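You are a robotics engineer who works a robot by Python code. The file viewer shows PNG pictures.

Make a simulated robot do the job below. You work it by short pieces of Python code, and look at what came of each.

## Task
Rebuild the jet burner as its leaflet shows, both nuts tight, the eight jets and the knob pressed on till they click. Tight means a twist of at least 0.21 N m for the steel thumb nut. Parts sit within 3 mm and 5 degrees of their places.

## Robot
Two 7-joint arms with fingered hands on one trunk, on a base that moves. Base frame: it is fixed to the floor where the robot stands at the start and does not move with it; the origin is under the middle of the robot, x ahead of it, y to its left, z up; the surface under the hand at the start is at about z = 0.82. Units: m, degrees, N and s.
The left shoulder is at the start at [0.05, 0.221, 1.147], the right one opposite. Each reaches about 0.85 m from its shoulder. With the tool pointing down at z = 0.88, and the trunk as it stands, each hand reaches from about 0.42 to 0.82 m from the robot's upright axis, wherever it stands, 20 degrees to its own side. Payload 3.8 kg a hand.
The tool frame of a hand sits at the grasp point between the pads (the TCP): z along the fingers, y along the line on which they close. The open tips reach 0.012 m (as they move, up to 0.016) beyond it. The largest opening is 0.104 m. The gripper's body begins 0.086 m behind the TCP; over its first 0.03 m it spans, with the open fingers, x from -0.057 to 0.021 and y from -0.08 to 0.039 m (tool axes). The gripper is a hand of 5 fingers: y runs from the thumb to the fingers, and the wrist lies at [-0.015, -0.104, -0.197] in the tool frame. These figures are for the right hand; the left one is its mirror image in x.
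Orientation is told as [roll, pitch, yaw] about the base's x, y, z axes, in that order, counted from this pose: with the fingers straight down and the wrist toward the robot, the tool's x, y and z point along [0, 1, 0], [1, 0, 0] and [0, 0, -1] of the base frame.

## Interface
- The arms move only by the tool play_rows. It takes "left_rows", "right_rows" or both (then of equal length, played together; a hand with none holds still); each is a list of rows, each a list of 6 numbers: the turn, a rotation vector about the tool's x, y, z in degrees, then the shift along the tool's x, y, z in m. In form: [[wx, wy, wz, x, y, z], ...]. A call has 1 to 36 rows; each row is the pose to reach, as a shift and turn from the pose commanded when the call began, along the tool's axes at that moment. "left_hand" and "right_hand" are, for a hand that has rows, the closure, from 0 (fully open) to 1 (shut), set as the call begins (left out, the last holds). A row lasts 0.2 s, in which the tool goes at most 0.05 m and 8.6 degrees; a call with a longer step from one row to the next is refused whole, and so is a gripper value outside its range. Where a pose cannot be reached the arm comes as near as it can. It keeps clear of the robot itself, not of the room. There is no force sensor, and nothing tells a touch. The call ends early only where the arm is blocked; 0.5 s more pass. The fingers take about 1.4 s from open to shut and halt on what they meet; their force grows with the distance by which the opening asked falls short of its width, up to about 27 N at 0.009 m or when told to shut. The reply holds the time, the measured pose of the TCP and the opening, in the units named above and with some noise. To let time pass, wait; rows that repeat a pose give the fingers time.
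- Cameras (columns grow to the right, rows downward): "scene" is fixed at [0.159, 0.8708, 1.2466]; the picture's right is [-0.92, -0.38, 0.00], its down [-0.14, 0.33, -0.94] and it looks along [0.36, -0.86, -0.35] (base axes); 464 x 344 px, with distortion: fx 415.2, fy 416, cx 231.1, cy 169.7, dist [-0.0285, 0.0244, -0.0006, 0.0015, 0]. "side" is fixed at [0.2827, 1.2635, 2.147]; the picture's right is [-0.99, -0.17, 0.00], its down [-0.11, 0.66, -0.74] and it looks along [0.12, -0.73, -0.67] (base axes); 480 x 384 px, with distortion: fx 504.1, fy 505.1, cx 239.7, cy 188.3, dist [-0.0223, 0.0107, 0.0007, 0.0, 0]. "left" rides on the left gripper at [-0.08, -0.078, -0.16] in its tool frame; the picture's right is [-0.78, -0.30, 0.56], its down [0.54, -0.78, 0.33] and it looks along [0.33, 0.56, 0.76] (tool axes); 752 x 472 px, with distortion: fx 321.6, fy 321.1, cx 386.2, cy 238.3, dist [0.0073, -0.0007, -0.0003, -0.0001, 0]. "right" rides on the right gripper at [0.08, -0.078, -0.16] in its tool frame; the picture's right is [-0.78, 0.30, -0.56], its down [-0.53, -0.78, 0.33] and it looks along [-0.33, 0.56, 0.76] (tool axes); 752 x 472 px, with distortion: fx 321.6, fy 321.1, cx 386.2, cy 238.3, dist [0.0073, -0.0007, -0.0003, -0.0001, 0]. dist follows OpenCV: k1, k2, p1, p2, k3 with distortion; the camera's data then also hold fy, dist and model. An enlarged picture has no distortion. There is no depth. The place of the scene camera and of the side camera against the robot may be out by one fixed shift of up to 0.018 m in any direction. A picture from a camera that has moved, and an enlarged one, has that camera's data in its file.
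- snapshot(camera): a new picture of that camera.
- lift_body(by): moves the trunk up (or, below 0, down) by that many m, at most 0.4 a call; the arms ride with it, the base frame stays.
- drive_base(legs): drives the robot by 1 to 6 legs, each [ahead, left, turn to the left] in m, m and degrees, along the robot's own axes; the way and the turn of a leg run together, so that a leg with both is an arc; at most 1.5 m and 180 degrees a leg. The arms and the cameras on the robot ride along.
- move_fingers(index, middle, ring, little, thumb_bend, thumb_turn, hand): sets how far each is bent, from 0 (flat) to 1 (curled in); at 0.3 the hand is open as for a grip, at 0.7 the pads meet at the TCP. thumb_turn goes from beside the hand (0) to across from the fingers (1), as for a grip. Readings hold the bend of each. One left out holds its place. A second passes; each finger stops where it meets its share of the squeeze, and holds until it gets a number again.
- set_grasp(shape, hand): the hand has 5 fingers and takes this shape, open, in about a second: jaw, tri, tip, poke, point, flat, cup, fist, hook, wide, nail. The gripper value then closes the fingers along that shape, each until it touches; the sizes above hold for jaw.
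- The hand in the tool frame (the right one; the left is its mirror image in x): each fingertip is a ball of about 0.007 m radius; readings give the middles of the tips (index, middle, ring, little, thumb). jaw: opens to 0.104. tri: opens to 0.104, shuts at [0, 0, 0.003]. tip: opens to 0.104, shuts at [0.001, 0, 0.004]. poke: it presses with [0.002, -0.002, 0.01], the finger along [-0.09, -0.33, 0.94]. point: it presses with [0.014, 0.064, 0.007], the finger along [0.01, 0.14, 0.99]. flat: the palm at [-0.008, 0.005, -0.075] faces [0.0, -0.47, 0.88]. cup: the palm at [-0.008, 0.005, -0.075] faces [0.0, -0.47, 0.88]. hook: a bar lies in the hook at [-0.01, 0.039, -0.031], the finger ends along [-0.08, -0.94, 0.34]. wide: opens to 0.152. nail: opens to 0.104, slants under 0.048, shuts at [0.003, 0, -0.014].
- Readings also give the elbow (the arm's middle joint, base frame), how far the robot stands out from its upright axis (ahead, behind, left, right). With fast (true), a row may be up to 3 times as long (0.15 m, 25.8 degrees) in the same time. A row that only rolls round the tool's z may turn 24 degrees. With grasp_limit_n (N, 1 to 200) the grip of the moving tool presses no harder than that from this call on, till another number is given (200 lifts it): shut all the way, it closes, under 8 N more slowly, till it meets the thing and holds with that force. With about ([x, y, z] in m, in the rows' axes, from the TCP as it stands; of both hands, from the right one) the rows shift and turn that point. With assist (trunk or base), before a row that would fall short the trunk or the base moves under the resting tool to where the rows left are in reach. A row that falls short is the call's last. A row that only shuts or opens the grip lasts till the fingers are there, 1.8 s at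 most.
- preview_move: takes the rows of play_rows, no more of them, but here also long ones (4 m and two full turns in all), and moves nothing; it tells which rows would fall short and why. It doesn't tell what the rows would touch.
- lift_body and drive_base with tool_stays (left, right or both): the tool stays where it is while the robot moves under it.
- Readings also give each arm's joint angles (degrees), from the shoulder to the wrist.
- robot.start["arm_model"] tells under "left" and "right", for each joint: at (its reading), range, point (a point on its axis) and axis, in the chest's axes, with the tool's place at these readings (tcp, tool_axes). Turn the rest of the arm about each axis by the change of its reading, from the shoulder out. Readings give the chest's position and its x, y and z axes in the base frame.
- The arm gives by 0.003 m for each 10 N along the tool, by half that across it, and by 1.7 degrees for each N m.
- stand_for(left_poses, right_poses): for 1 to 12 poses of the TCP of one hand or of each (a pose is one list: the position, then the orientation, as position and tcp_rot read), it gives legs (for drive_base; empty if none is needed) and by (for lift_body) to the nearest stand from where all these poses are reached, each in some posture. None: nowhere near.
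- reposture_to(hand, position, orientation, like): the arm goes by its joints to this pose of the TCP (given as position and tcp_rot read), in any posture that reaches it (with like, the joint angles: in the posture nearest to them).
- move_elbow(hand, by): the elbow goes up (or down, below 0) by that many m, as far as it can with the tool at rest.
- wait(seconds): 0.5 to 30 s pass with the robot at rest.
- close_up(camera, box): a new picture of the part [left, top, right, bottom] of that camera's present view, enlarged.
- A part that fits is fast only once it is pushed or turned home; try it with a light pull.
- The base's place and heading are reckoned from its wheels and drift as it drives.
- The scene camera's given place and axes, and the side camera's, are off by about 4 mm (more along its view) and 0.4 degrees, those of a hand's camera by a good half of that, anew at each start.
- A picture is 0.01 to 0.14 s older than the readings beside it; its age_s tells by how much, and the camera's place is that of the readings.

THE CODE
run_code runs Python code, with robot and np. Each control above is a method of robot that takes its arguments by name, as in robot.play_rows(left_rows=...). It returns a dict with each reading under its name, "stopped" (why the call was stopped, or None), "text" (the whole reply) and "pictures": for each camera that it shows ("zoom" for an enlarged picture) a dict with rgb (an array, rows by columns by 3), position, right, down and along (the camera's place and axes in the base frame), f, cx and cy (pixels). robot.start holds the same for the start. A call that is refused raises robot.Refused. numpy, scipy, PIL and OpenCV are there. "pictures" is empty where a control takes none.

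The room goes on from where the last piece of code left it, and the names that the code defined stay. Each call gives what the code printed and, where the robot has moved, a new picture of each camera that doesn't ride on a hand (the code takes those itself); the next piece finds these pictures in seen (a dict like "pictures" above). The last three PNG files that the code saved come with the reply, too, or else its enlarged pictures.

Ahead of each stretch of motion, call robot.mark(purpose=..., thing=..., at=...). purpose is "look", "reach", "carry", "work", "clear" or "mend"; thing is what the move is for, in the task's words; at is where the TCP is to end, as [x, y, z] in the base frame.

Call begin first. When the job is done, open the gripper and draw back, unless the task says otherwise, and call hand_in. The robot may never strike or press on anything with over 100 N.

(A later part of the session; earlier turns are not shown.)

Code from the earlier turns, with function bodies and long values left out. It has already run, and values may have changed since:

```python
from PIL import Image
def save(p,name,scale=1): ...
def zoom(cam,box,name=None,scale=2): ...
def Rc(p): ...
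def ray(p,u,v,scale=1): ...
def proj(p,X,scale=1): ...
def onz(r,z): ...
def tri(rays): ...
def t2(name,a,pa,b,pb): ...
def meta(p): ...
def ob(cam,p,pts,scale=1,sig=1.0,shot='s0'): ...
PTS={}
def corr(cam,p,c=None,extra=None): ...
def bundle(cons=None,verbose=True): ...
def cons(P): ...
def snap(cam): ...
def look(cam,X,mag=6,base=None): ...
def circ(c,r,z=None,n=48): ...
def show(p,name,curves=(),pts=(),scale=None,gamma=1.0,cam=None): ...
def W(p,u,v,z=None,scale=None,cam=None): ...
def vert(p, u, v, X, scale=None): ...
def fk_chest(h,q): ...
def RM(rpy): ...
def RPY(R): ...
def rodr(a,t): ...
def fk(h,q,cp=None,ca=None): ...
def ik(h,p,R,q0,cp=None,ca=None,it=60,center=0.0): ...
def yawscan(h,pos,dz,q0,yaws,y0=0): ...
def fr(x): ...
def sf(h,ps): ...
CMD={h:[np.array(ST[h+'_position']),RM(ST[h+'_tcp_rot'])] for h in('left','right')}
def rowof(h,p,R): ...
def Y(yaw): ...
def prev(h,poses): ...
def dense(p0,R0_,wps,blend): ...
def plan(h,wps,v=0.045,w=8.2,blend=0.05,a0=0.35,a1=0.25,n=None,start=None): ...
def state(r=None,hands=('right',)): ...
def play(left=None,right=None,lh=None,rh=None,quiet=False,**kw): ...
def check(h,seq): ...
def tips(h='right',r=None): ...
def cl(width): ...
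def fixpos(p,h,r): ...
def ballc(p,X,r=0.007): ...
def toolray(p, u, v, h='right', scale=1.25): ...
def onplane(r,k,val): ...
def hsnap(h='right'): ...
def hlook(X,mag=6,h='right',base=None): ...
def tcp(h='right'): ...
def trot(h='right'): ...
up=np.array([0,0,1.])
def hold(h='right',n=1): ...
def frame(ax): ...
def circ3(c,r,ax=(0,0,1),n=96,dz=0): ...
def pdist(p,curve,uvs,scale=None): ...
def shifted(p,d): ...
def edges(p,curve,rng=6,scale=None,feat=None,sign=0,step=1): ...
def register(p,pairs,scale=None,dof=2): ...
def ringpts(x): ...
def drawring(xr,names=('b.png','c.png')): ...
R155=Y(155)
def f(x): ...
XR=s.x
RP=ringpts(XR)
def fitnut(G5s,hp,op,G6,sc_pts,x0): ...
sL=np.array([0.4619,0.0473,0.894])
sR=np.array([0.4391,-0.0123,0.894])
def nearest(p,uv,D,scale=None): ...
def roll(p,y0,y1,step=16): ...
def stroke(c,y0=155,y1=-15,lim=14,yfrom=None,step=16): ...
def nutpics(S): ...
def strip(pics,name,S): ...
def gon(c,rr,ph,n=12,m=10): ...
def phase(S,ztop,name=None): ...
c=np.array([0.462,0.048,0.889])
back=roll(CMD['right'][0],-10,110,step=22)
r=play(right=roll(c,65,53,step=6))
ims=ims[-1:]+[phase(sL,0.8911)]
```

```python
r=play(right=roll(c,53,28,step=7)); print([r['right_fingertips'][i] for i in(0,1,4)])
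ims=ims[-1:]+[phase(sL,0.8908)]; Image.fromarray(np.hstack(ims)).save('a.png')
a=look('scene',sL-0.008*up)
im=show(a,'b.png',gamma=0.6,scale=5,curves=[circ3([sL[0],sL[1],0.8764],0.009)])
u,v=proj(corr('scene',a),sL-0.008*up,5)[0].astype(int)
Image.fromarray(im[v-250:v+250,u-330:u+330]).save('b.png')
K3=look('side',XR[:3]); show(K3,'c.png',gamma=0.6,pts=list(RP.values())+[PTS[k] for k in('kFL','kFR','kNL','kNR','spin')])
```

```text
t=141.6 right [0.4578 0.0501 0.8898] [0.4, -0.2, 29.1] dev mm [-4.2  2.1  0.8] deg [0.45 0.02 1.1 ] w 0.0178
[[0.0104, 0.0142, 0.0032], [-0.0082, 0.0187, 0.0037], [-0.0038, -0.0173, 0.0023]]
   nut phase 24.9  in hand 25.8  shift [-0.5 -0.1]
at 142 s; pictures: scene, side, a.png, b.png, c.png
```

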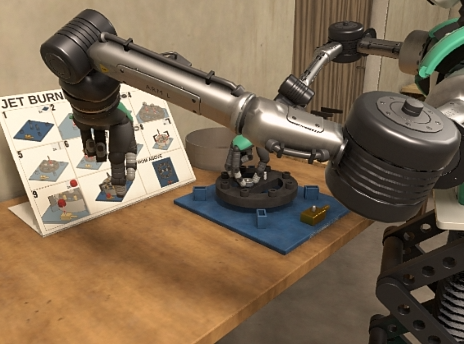

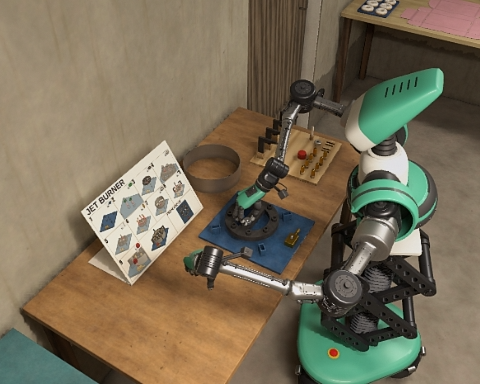

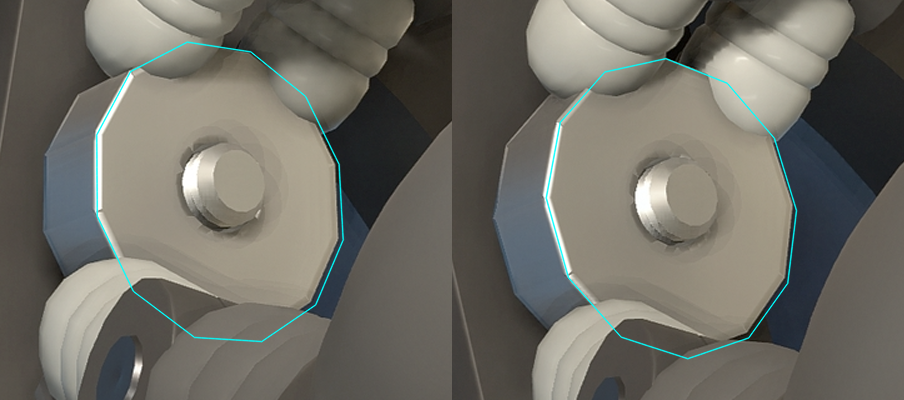

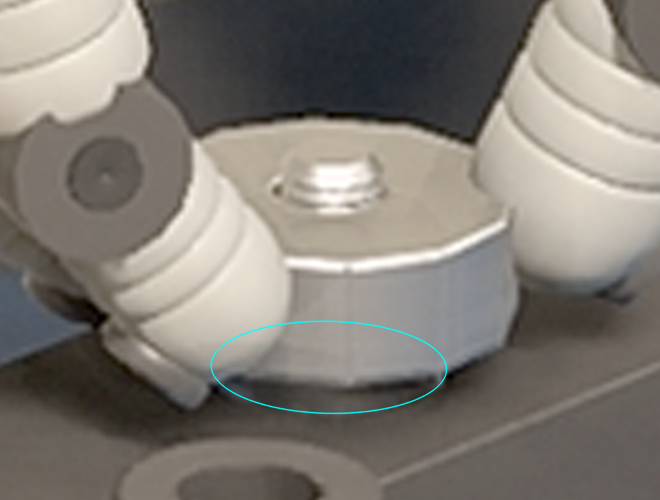

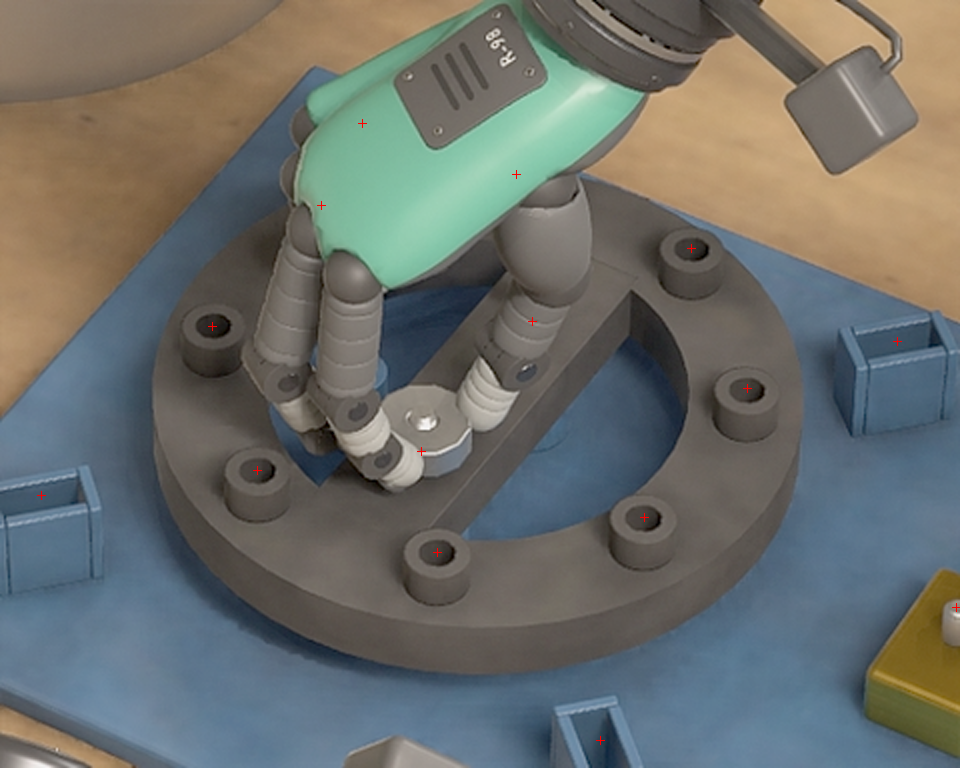

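```python
n2=PTS['n2']; R93=Y(93)
g=np.array([n2[0],n2[1],0.846])-0.001*R93[:,1]+0.001*R93[:,0]
c0=CMD['right'][0].copy()
robot.mark(purpose='reach',thing='second thumb nut',at=list(map(float,g)))
seq=hold(n=2)+plan('right',[(c0+0.05*up,Y(38),0.025),([0.38,-0.22,0.96],Y(85),0.15),(g+0.10*up,R93,0.03),(g+0.045*up,R93)],a0=0.25,a1=0.2)
if check('right',seq):
    r=play(right=seq,rh=cl(0.038)); print(r['right_fingertips'])
    G1=hlook(g+[0.01,-0.01,0.03],mag=2.2); show(G1,'a.png',curves=[circ(n2,0.014)],pts=[PTS['igtip'],PTS['j7'],PTS['j3']],gamma=0.7)
    G3=look('side',g+0.05*up); show(G3,'b.png',gamma=0.7,pts=[PTS['igtip']])
    G6=look('scene',XR[:3]); show(G6,'c.png',gamma=0.7,pts=[sL,sR])
```

```text
t=147.2 right [ 0.2403 -0.5119  0.8917] [0.1, 0.1, 93.1] dev mm [-0.6 -0.5  0.7] deg [-0.11  0.09  0.1 ] w 0.0392
[[0.0092, 0.0258, 0.0039], [-0.009, 0.0263, 0.0039], [-0.0241, -0.007, -0.055], [-0.0358, -0.0083, -0.062], [-0.0005, -0.027, 0.0019]]
at 147 s; pictures: scene, side, a.png, b.png, c.png
```

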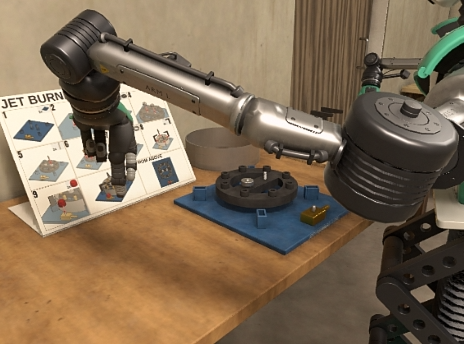

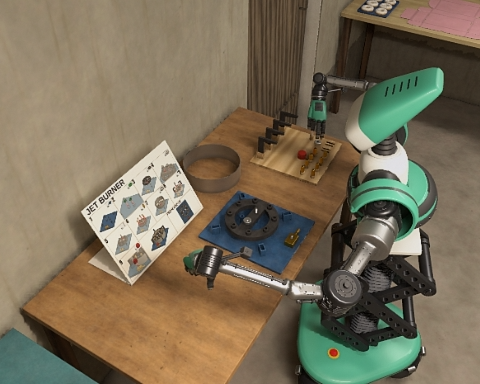

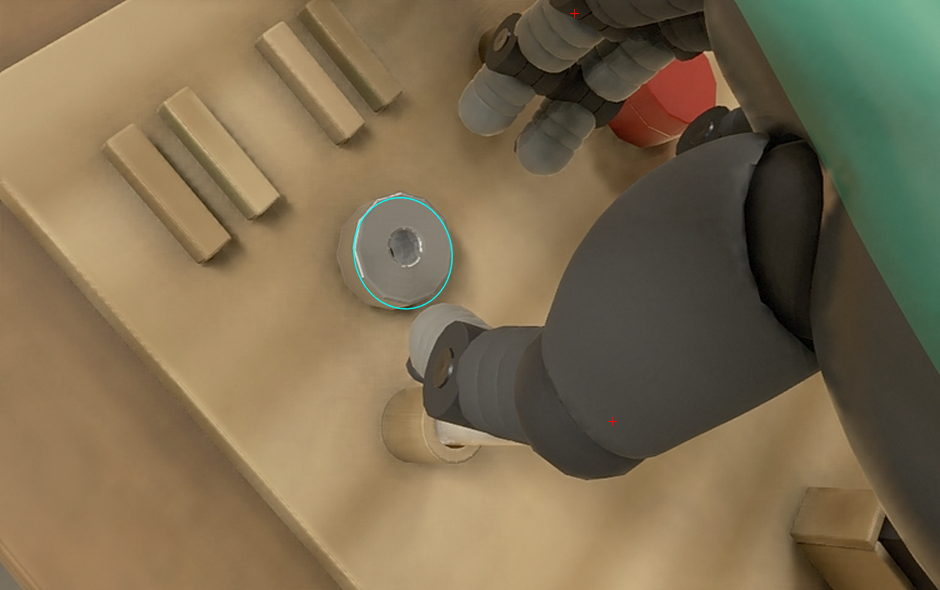

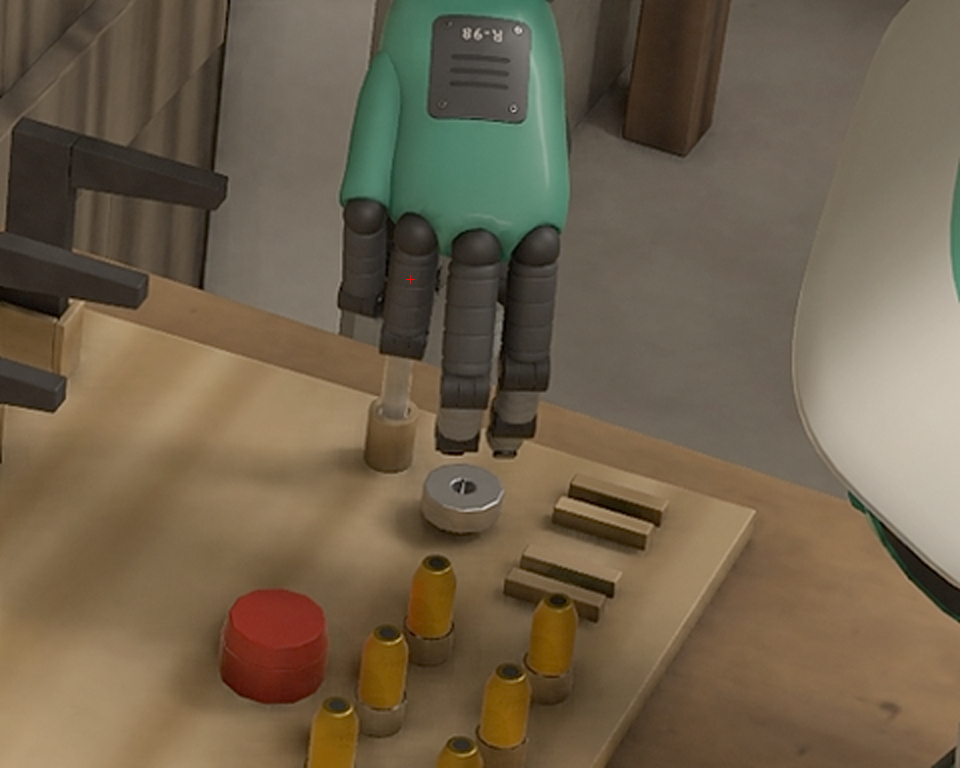

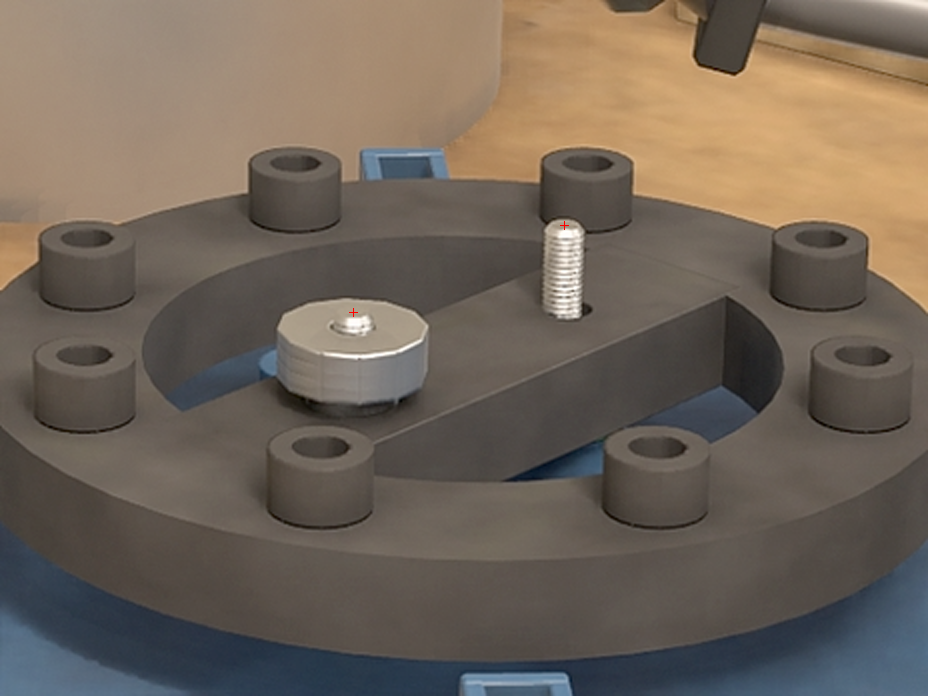

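```python
g=g+0.001*R93[:,1]
r=play(right=plan('right',[(g,R93)],v=0.014,a0=0.5,a1=0.3))
G1=hlook(g+[0.01,-0.01,0.01],mag=2.5); show(G1,'c.png',curves=[circ(n2,0.014)],pts=[PTS['igtip']],gamma=0.7)
if abs(tcp()[2]-g[2])<0.002:
  r=play(right=hold(),rh=1.0,grasp_limit_n=14); print(r['right_fingertips'])
  if 0.018<r['right_width']<0.03 and abs(tcp()[2]-g[2])<0.0022:
    robot.mark(purpose='carry',thing='second thumb nut',at=[0.439,-0.012,0.892])
    h0=np.array([sR[0],sR[1],0.912])
    seq=plan('right',[(g+0.11*up,R93,0.025),([0.37,-0.25,0.965],Y(115),0.12),(h0+0.035*up,R155,0.03),(h0,R155)],a0=0.25,a1=0.15)
    print(len(seq))
    if check('right',seq):
        r=play(right=seq); print(r['right_fingertips'])
        G5=hlook(tcp()-0.012*up,mag=4.0); show(G5,'a.png',gamma=0.8,pts=[sR])
        G6=look('scene',tcp()-0.015*up); show(G6,'b.png',gamma=0.7,pts=[sL,sR])
```

```text
t=148.7 right [ 0.2398 -0.512   0.847 ] [0.1, 0.2, 93.1] dev mm [-1.1 -1.6  1. ] deg [-0.21  0.09  0.1 ] w 0.0392
t=150.2 right [ 0.2393 -0.5099  0.8458] [0.1, 0.2, 93.1] dev mm [-1.6  0.5 -0.2] deg [-0.21  0.09  0.1 ] w 0.0192
[[0.0088, 0.0157, 0.004], [-0.0087, 0.0174, 0.004], [-0.0246, -0.0067, -0.0601], [-0.0364, -0.0081, -0.0665], [0.0005, -0.0202, 0.0029]]
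20
t=154.6 right [ 0.4409 -0.0124  0.9126] [0.0, 0.1, 154.9] dev mm [ 1.8 -0.1  0.6] deg [-0.04 -0.09 -0.1 ] w 0.0181
[[0.009, 0.0148, 0.0042], [-0.0084, 0.0169, 0.0034], [-0.0243, -0.0042, -0.0654], [-0.0377, -0.0056, -0.071], [-0.0006, -0.0185, 0.0024]]
at 155 s; pictures: scene, side, c.png, a.png, b.png
```

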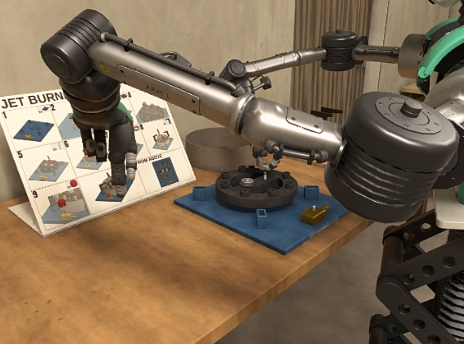

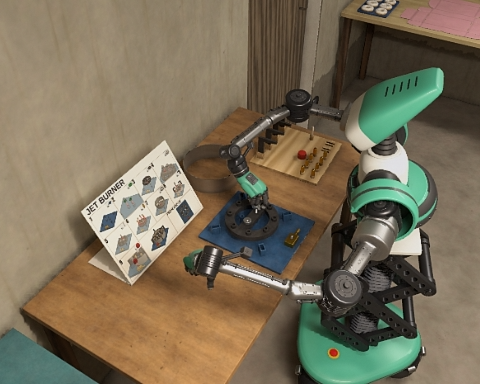

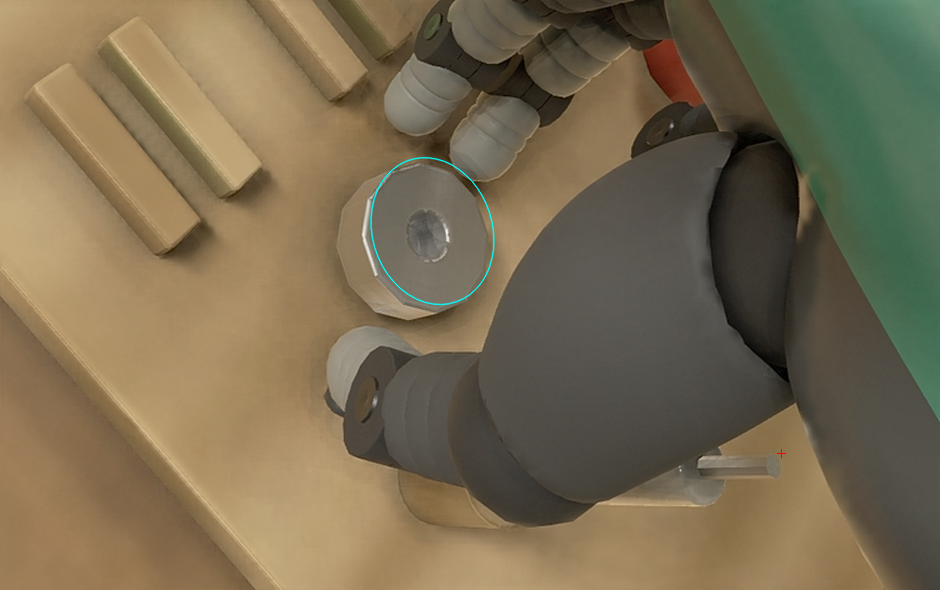

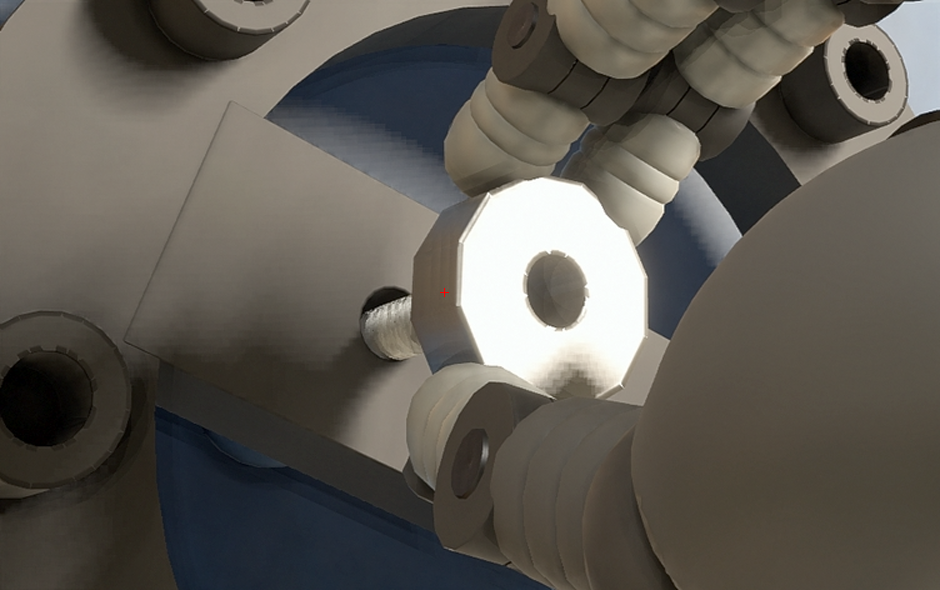

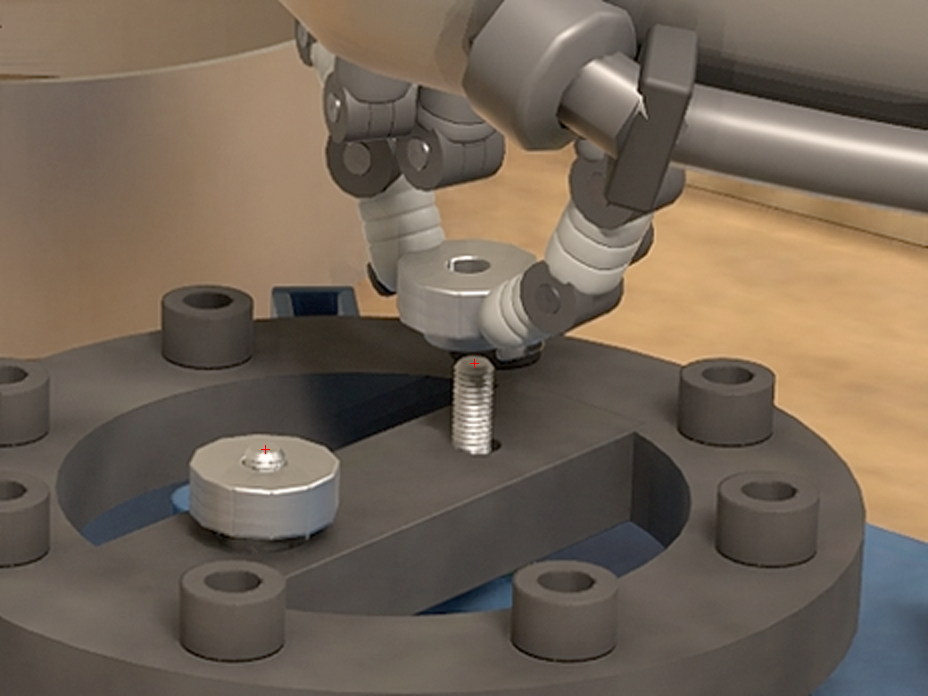

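```python
G5s,d=register(G5,[nearest(G5,(867,69),RP),nearest(G5,(46,397),RP),nearest(G5,(389,323),RP)],dof=3)
hp=np.array([(523,285),(551,250),(590,295),(562,331),(532,315),(578,262),(531,260),(584,318)],float)
op=np.array([(527,179),(488,192),(461,241),(458,306),(483,364),(623,385),(647,336),(647,276),(628,232),(578,181)],float)
nx=fitnut(G5s,hp,op,G6,(469,265),[sR[0],sR[1],0.916])
ax=np.array([*nx[3:5],1]); bot=nx[:3]-0.015*ax
print('top-stud',(nx[:2]-sR[:2])*1000,'bottom-stud',(bot-sR)*1000,'tilt',np.degrees(nx[3:5]))
cv=[circ3(nx[:3],nx[5],ax),circ3(nx[:3],nx[6],ax),circ3(nx[:3],nx[6],ax,dz=-0.0105),circ3(sR,0.004,dz=-0.018),circ3(sR,0.004,dz=-0.001)]
show(G5s,'a.png',curves=cv,gamma=0.8); show(G6,'b.png',curves=cv,gamma=0.7)
```

```text
register shift mm [-1.97 -2.06 -0.02] res px 2.0
nut [ 0.4405 -0.0112  0.915  -0.0077  0.0144  0.0049  0.014 ] [-0.5 -0.6  0.2  0.1  0.3  0.5 -0.3  0.4 -3.2  2.5 -0.5  0.1  0.1  0.  -0.4  0.2 -1.2  2.2 -0.9 -0. ]
top-stud [1.4397 1.0712] bottom-stud [1.5546 0.8551 6.038 ] tilt [-0.439   0.8253]
at 155 s; pictures: a.png, b.png
```

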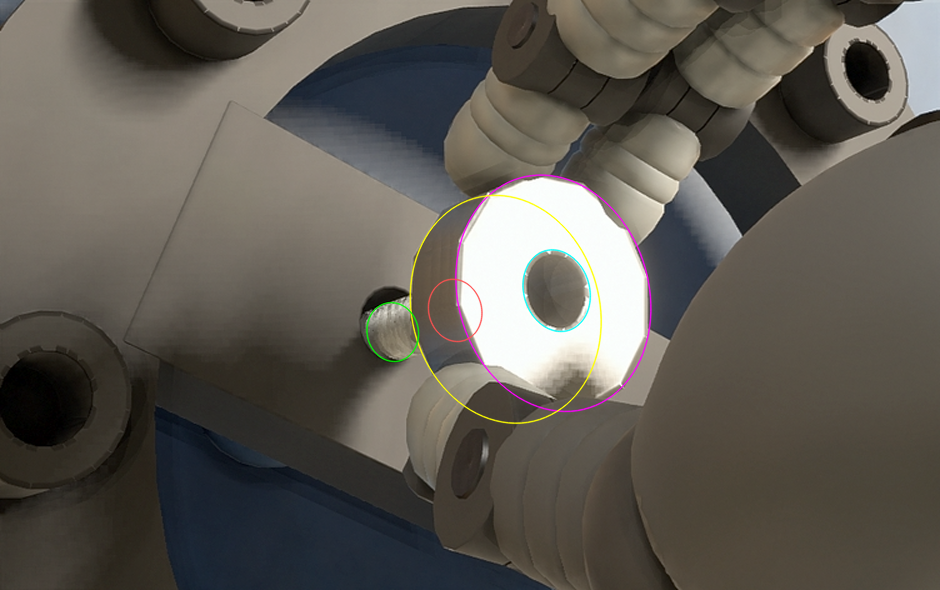

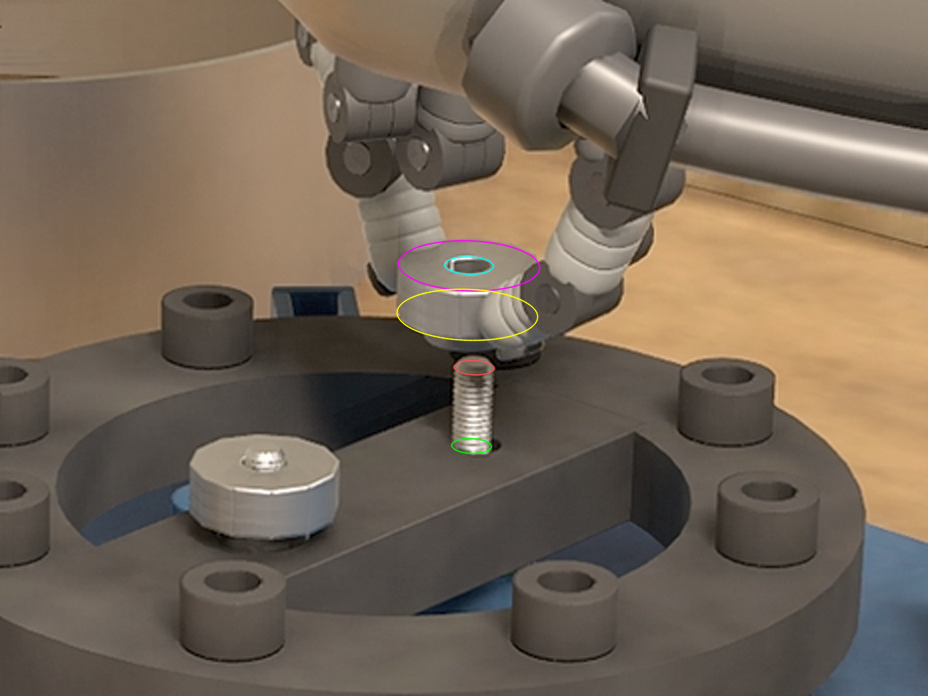

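```python
c=CMD['right'][0]+np.array([-0.0016,-0.0011,0])
r=play(right=plan('right',[(c-0.002*up,R155,0.002),(c-0.012*up,R155)],v=0.004,a0=0.7,a1=0.7))
G5=hlook(tcp()-0.005*up,mag=4.5); show(G5,'b.png',gamma=0.8,pts=[sR])
if tcp()[2]-CMD['right'][0][2]<0.003:
    c[2]=0.8913
    r=play(right=plan('right',[(c,R155)],v=0.004,a0=1,a1=0.6))
    NP=[nutpics(sR)]
    robot.mark(purpose='work',thing='second thumb nut',at=list(map(float,c)))
    for y1 in (-15,-5,5,15):
        if check('right',roll(c,155,y1,step=14)): break
    print(y1)
    r=play(right=roll(c,155,y1,step=14)); print(r['right_fingertips'],r['right_joint angles'])
    NP.append(nutpics(sR)); strip(NP,'a.png',sR)
```

```text
t=155.6 right [ 0.4376 -0.0128  0.9002] [0.0, 0.2, 154.9] dev mm [0.1 0.6 0.2] deg [-0.08 -0.18 -0.1 ] w 0.0182
t=156.7 right [ 0.4369 -0.0128  0.8926] [-0.1, 0.2, 154.9] dev mm [-0.6  0.6  1.3] deg [ 0.01 -0.22 -0.1 ] w 0.0183
-15
t=160.0 right [ 0.4383 -0.01    0.8941] [0.8, 0.1, -14.8] dev mm [0.8 3.4 2.8] deg [ 0.8  -0.11  0.2 ] w 0.0176
[[0.0089, 0.0149, 0.0044], [-0.0086, 0.0174, 0.0039], [-0.0243, -0.0042, -0.0654], [-0.0377, -0.0056, -0.071], [0.002, -0.0181, 0.003]] [113.2, 22.9, -112.5, 120.4, 58.8, -83.3, 117.8]
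at 160 s; pictures: scene, side, b.png, a.png
```

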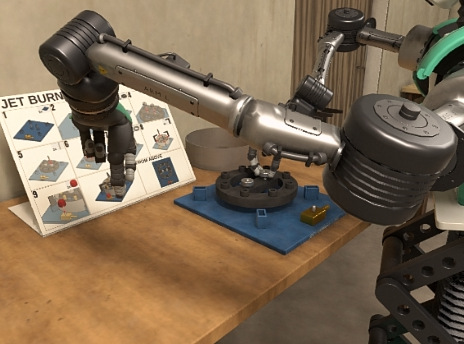

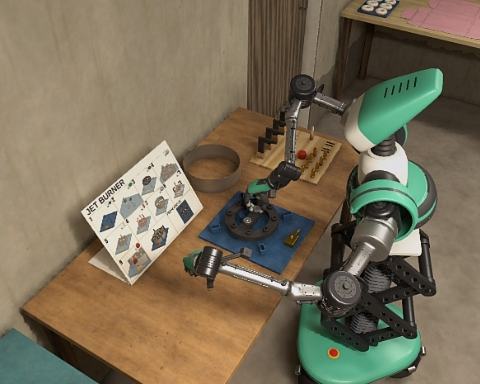

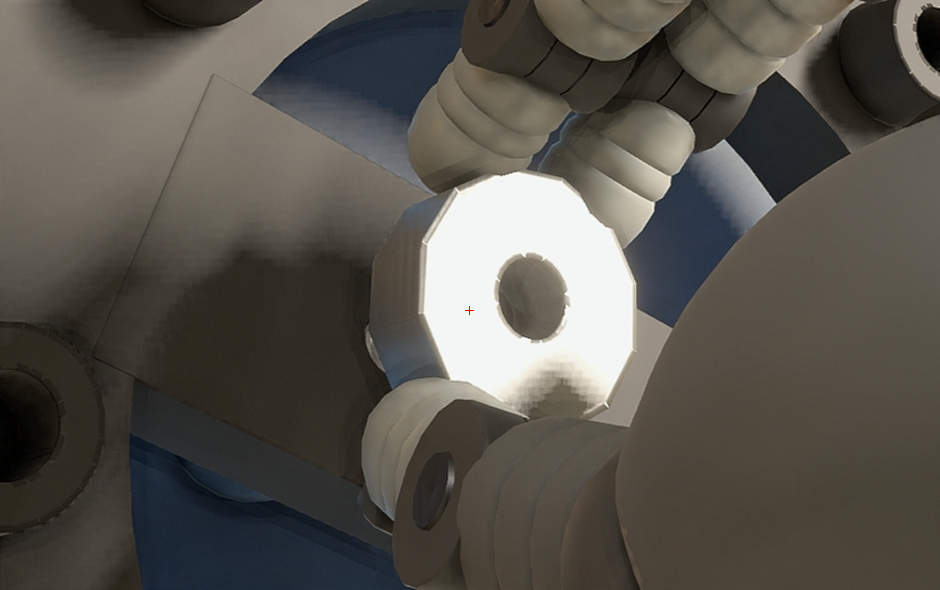

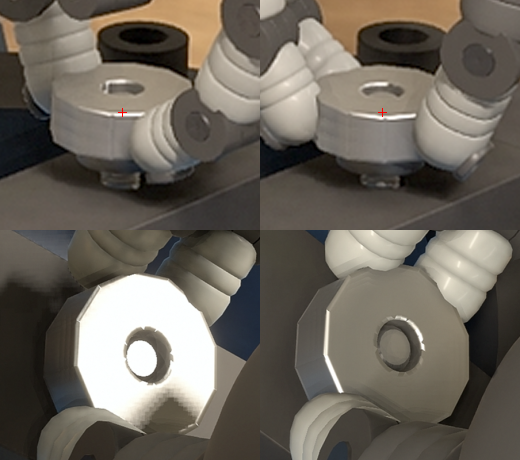

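```python
NP=NP[-1:]
for z in(0.8915,0.891,0.8905):
    stroke(np.array([0.439,-0.0117,z])); NP.append(nutpics(sR))
strip(NP,'a.png',sR)
```

```text
t=167.3 right [ 0.4388 -0.0097  0.8931] [0.3, 0.0, -15.0] dev mm [-0.2  2.   1.6] deg [ 0.29 -0.08  0.  ] w 0.0184
   tips [[0.0086, 0.0166, 0.0043], [-0.0076, 0.0172, 0.0037], [0.0023, -0.0176, 0.0032]] [102.8, 25.4, -104.2, 119.7, 52.9, -90.6, 112.8]
t=174.7 right [ 0.4393 -0.0104  0.8929] [0.3, -0.2, -14.9] dev mm [0.3 1.3 1.9] deg [ 0.24 -0.27  0.1 ] w 0.0195
   tips [[0.0087, 0.0153, 0.0035], [-0.0092, 0.0172, 0.0035], [0.001, -0.0188, 0.0032]] [101.9, 25.5, -103.5, 119.6, 52.2, -91.2, 112.4]
t=182.1 right [ 0.4381 -0.011   0.8915] [0.2, -0.1, -15.0] dev mm [-0.9  0.7  1. ] deg [ 0.17 -0.15  0.  ] w 0.02
   tips [[0.0091, 0.0166, 0.0035], [-0.0081, 0.0163, 0.0039], [-0.0005, -0.0193, 0.0033]] [101.1, 25.6, -103.1, 119.5, 51.7, -91.7, 112.2]
at 182 s; pictures: scene, side, a.png
```

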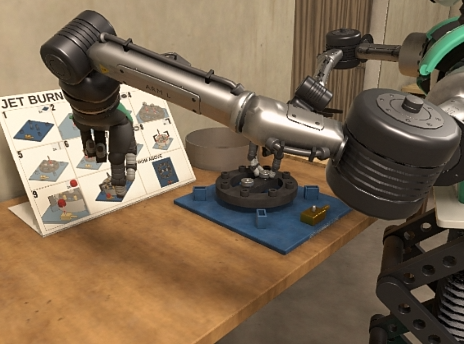

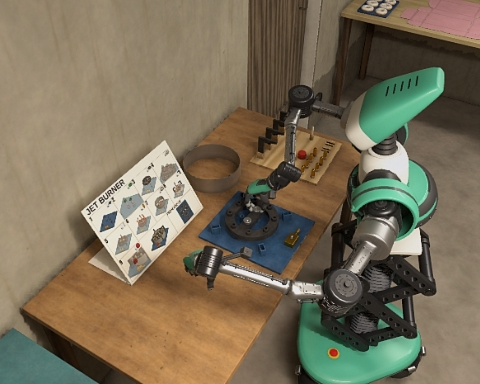

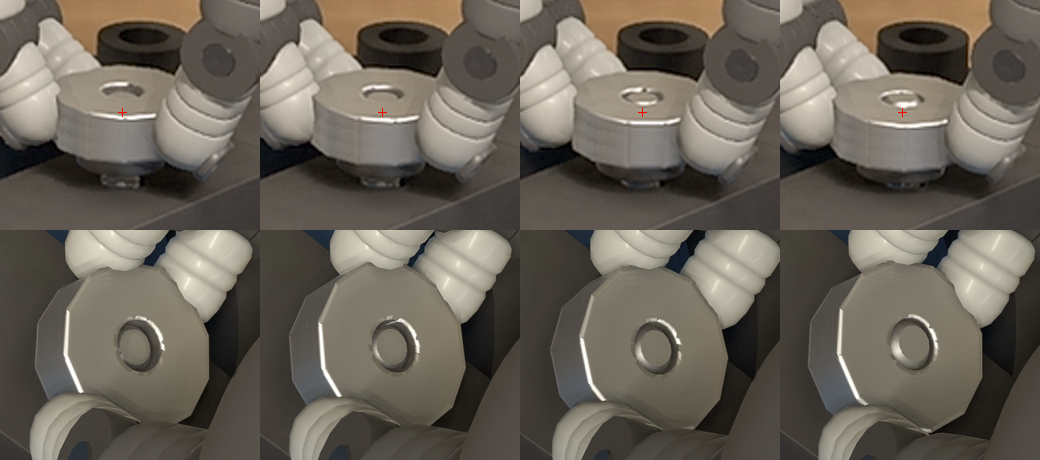

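```python
NP=[]
for z in(0.8895,0.889,0.8885,0.8885):
    stroke(np.array([0.439,-0.0117,z])); NP.append(nutpics(sR))
strip(NP,'a.png',sR)
a=look('scene',sR-0.008*up)
im=show(a,'b.png',gamma=0.6,scale=5,curves=[circ3([sR[0],sR[1],0.8764],0.009),circ3([sR[0],sR[1],0.8918],0.0139)])
u,v=proj(corr('scene',a),sR-0.008*up,5)[0].astype(int)
Image.fromarray(im[v-250:v+250,u-330:u+330]).save('b.png')
```

```text
t=189.3 right [ 0.4391 -0.0104  0.8892] [0.2, -0.1, -15.1] dev mm [ 0.1  1.3 -0.3] deg [ 0.17 -0.15 -0.1 ] w 0.0197
   tips [[0.0096, 0.0148, 0.0037], [-0.0076, 0.0158, 0.0036], [0.0009, -0.0186, 0.0026]] [100.7, 25.7, -102.3, 119.5, 51.6, -92.3, 111.9]
t=196.4 right [ 0.4375 -0.011   0.8895] [0.2, -0.1, -15.1] dev mm [-1.5  0.7  0.5] deg [ 0.17 -0.15 -0.1 ] w 0.019
   tips [[0.0093, 0.0159, 0.0044], [-0.0086, 0.0169, 0.0042], [0.0011, -0.018, 0.0025]] [100.0, 25.9, -101.8, 119.8, 51.1, -92.7, 111.7]
t=203.7 right [ 0.4392 -0.0095  0.889 ] [0.2, 0.0, -14.8] dev mm [0.2 2.2 0.5] deg [ 0.19 -0.05  0.2 ] w 0.0197
   tips [[0.0078, 0.0173, 0.0038], [-0.0092, 0.0158, 0.0044], [-0.0004, -0.0185, 0.0024]] [98.6, 26.2, -101.0, 119.7, 50.1, -93.2, 110.8]
t=210.6 right [ 0.4387 -0.0103  0.8884] [0.2, -0.2, -15.2] dev mm [-0.3  1.4 -0.1] deg [ 0.14 -0.25 -0.2 ] w 0.0195
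   tips [[0.0092, 0.0161, 0.0045], [-0.0091, 0.0162, 0.0043], [-0.0003, -0.0186, 0.003]] [97.7, 26.2, -100.2, 119.7, 49.4, -94.0, 110.7]
at 211 s; pictures: scene, side, a.png, b.png
```

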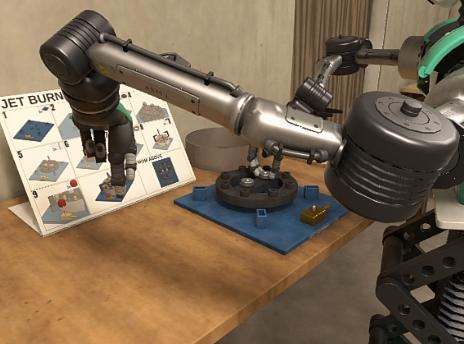

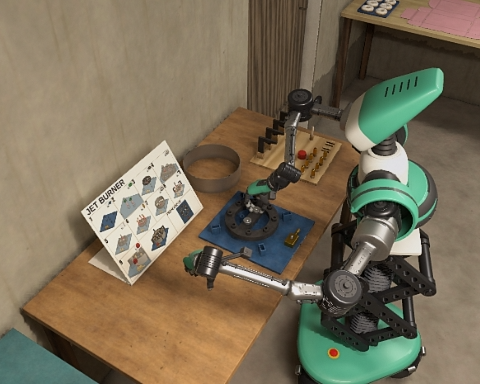

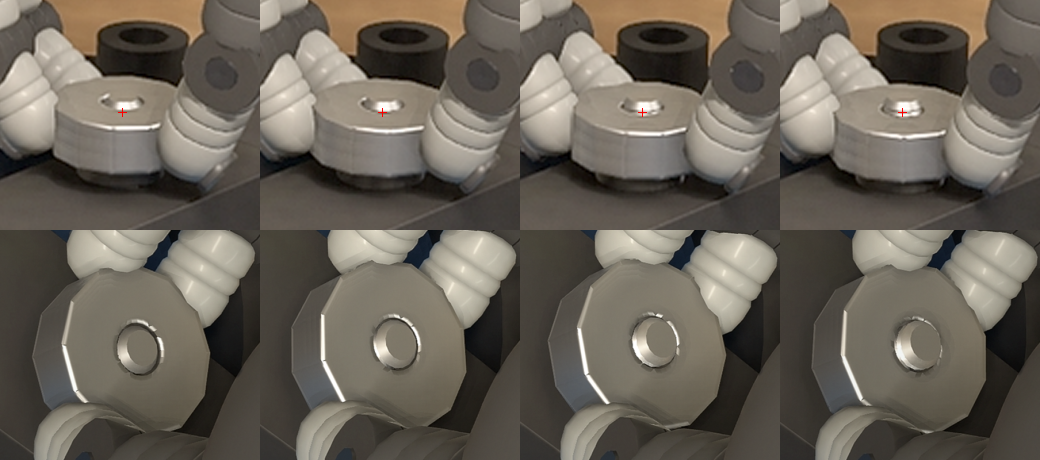

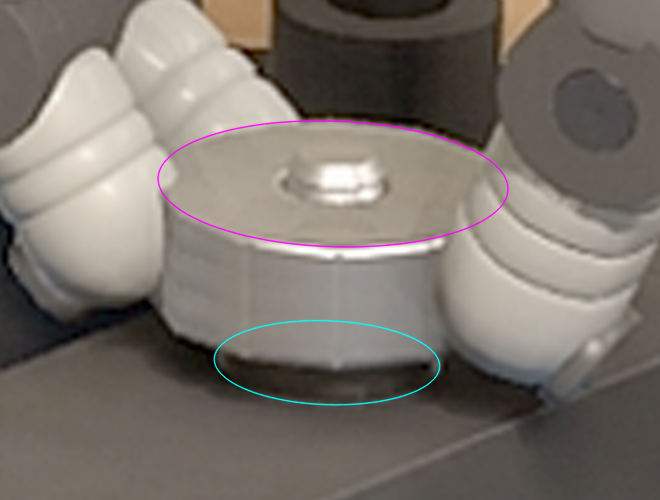

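```python
c=np.array([0.439,-0.0117,0.8888])
back=roll(CMD['right'][0],-15,155,step=22)+[(c,Y(155))]
play(right=hold(n=1)+back,rh=cl(0.035),quiet=True)
r=play(right=hold(n=3),rh=1.0,grasp_limit_n=200); print([r['right_fingertips'][i] for i in(0,1,4)])
ims=[phase(sR,0.8916)]
r=play(right=roll(c,155,20,step=12)); print([r['right_fingertips'][i] for i in(0,1,4)])
ims.append(phase(sR,0.8912)); Image.fromarray(np.hstack(ims)).save('a.png')
```

```text
t=215.9 right [ 0.4395 -0.0123  0.8896] [-0.2, -0.2, 154.7] dev mm [ 0.5 -0.6  0.8] deg [ 0.27  0.1  -0.3 ] w 0.0163
[[0.0082, 0.0151, 0.0042], [-0.0097, 0.017, 0.0043], [0.0007, -0.0169, 0.0023]]
   nut phase 18.1  in hand 13.4  shift [-0.1  1.8]
t=219.1 right [ 0.4378 -0.0095  0.8892] [0.4, -0.4, 20.1] dev mm [-1.2  2.2  0.4] deg [ 0.51 -0.24  0.1 ] w 0.0157
[[0.0082, 0.0151, 0.0042], [-0.0097, 0.017, 0.0043], [0.0003, -0.0166, 0.0021]]
   nut phase 5.3  in hand 15.2  shift [-0.1  1. ]
at 219 s; pictures: scene, side, a.png
```

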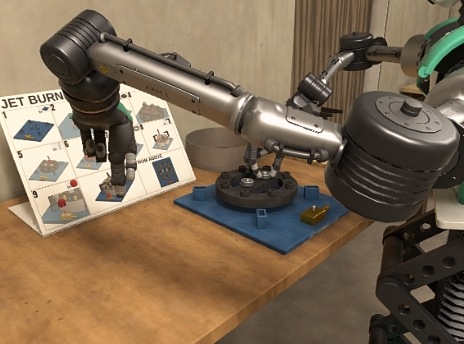

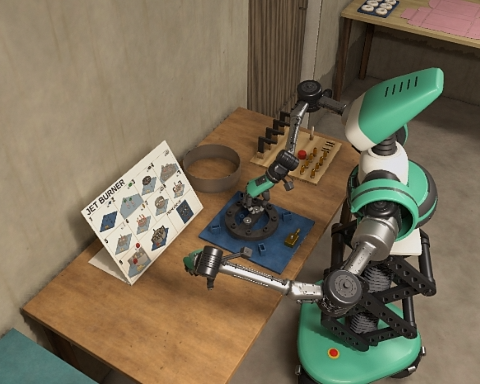

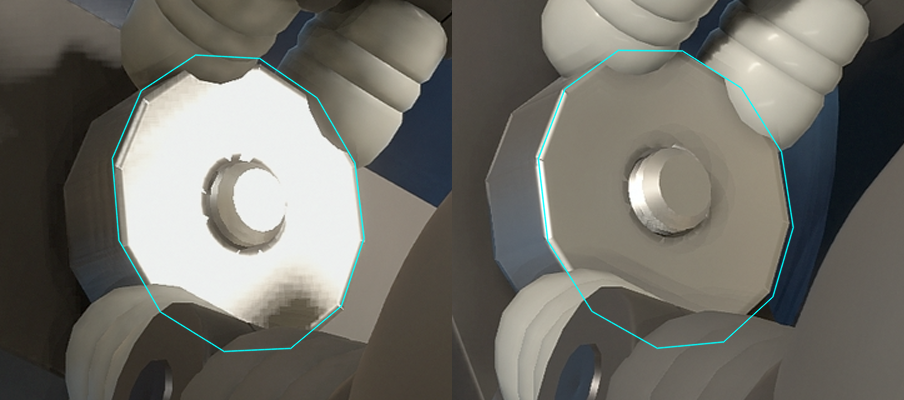

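```python
r=play(right=roll(c,20,-15,step=12)); print([r['right_fingertips'][i] for i in(0,1,4)])
ims=[phase(sR,0.8911)]
back=roll(CMD['right'][0],-15,130,step=22)
play(right=hold(n=2)+back,rh=cl(0.035),quiet=True)
r=play(right=hold(n=3),rh=1.0,grasp_limit_n=200); print([r['right_fingertips'][i] for i in(0,1,4)])
ims.append(phase(sR,0.8911))
y=130
for k in range(3):
    r=play(right=roll(c,y,y-28,step=10)); y-=28; print([r['right_fingertips'][i] for i in(0,1,4)])
    ims.append(phase(sR,0.891))
    if r['right_tcp_rot'][2]-y>0.85: break
Image.fromarray(np.hstack(ims)).resize((int(len(ims)*452*0.6),240)).save('a.png')
```

```text
t=220.3 right [ 0.4386 -0.0081  0.8896] [0.9, -0.3, -14.6] dev mm [-0.4  3.6  0.8] deg [ 0.79 -0.52  0.4 ] w 0.0151
[[0.0103, 0.0133, 0.004], [-0.009, 0.018, 0.0035], [-0.0047, -0.0173, 0.0023]]
   nut phase 18.0  in hand 2.6  shift [-0.2  0.7]
t=225.2 right [ 0.4395 -0.0114  0.8887] [-0.1, -0.2, 129.8] dev mm [ 0.5  0.3 -0.1] deg [ 0.22  0.05 -0.2 ] w 0.0194
[[0.009, 0.0156, 0.004], [-0.0097, 0.0169, 0.0037], [0.0, -0.0178, 0.0039]]
   nut phase 18.3  in hand 8.5  shift [-0.1  1.3]
t=226.5 right [ 0.4378 -0.0114  0.8887] [-0.3, -0.1, 102.4] dev mm [-1.2  0.3 -0.1] deg [ 0.16 -0.27  0.4 ] w 0.0155
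[[0.0096, 0.0155, 0.0041], [-0.0102, 0.0166, 0.0041], [-0.0064, -0.0172, 0.001]]
   nut phase 14.0  in hand 1.6  shift [-0.7  1.4]
t=227.8 right [ 0.4415 -0.0123  0.8907] [0.1, -0.5, 74.4] dev mm [ 2.5 -0.6  1.9] deg [ 0.51 -0.04  0.4 ] w 0.0147
[[0.0106, 0.0153, 0.0041], [-0.0094, 0.0143, 0.0028], [-0.0046, -0.0158, 0.0019]]
   nut phase 25.9  in hand 11.5  shift [0.7 1.8]
t=229.1 right [ 0.4489 -0.0193  0.8884] [-0.1, -0.3, 45.2] dev mm [ 9.9 -7.6 -0.4] deg [ 0.14 -0.28 -0.8 ] w 0.0107
[[0.0106, 0.0153, 0.0041], [-0.0093, 0.0042, -0.0008], [-0.0052, -0.006, -0.0011]]
   nut phase 26.6  in hand 11.4  shift [-1.2  1.9]
at 229 s; pictures: scene, side, a.png
```

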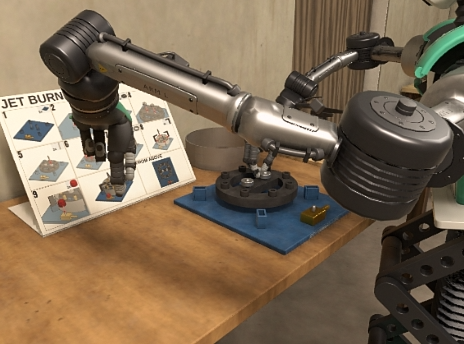

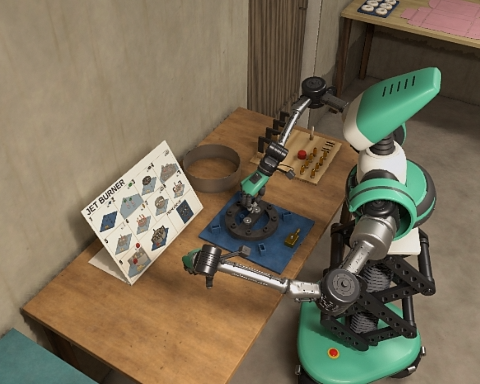

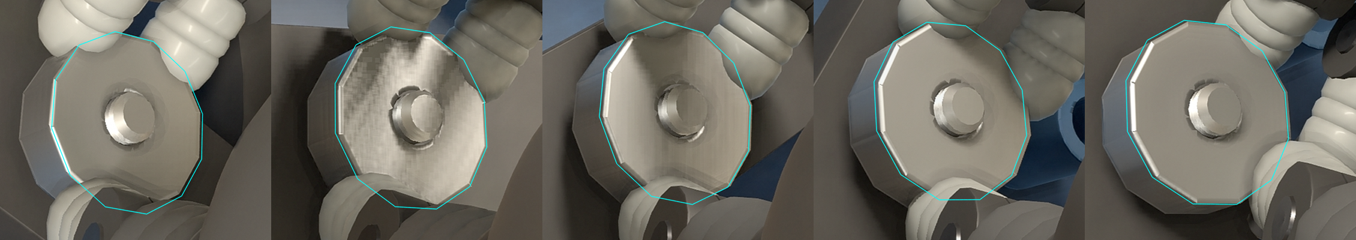

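```python
robot.mark(purpose='mend',thing='second thumb nut',at=list(map(float,c)))
r=play(right=hold(n=3),rh=cl(0.036)); print([r['right_fingertips'][i] for i in(0,1,4)])
Image.fromarray(phase(sR,0.891)).save('a.png')
K3=look('side',XR[:3],mag=4); show(K3,'b.png',gamma=0.6,pts=list(RP.values())+[PTS[k] for k in('kFL','kFR','kNL','kNR','spin','cFL','cNL','cNR','cFR')])
a=look('scene',XR[:3]); show(a,'c.png',gamma=0.6,pts=list(RP.values())+[sL,sR])
```

```text
t=230.4 right [ 0.438  -0.0114  0.8888] [0.2, -0.1, 46.2] dev mm [-1.   0.3  0. ] deg [0.21 0.07 0.2 ] w 0.0364
[[0.009, 0.0246, 0.0035], [-0.0091, 0.0254, 0.0034], [0.0, -0.0263, 0.0033]]
   nut phase 27.2  in hand 11.0  shift [-0.   1.6]
at 230 s; pictures: scene, side, a.png, b.png, c.png
```

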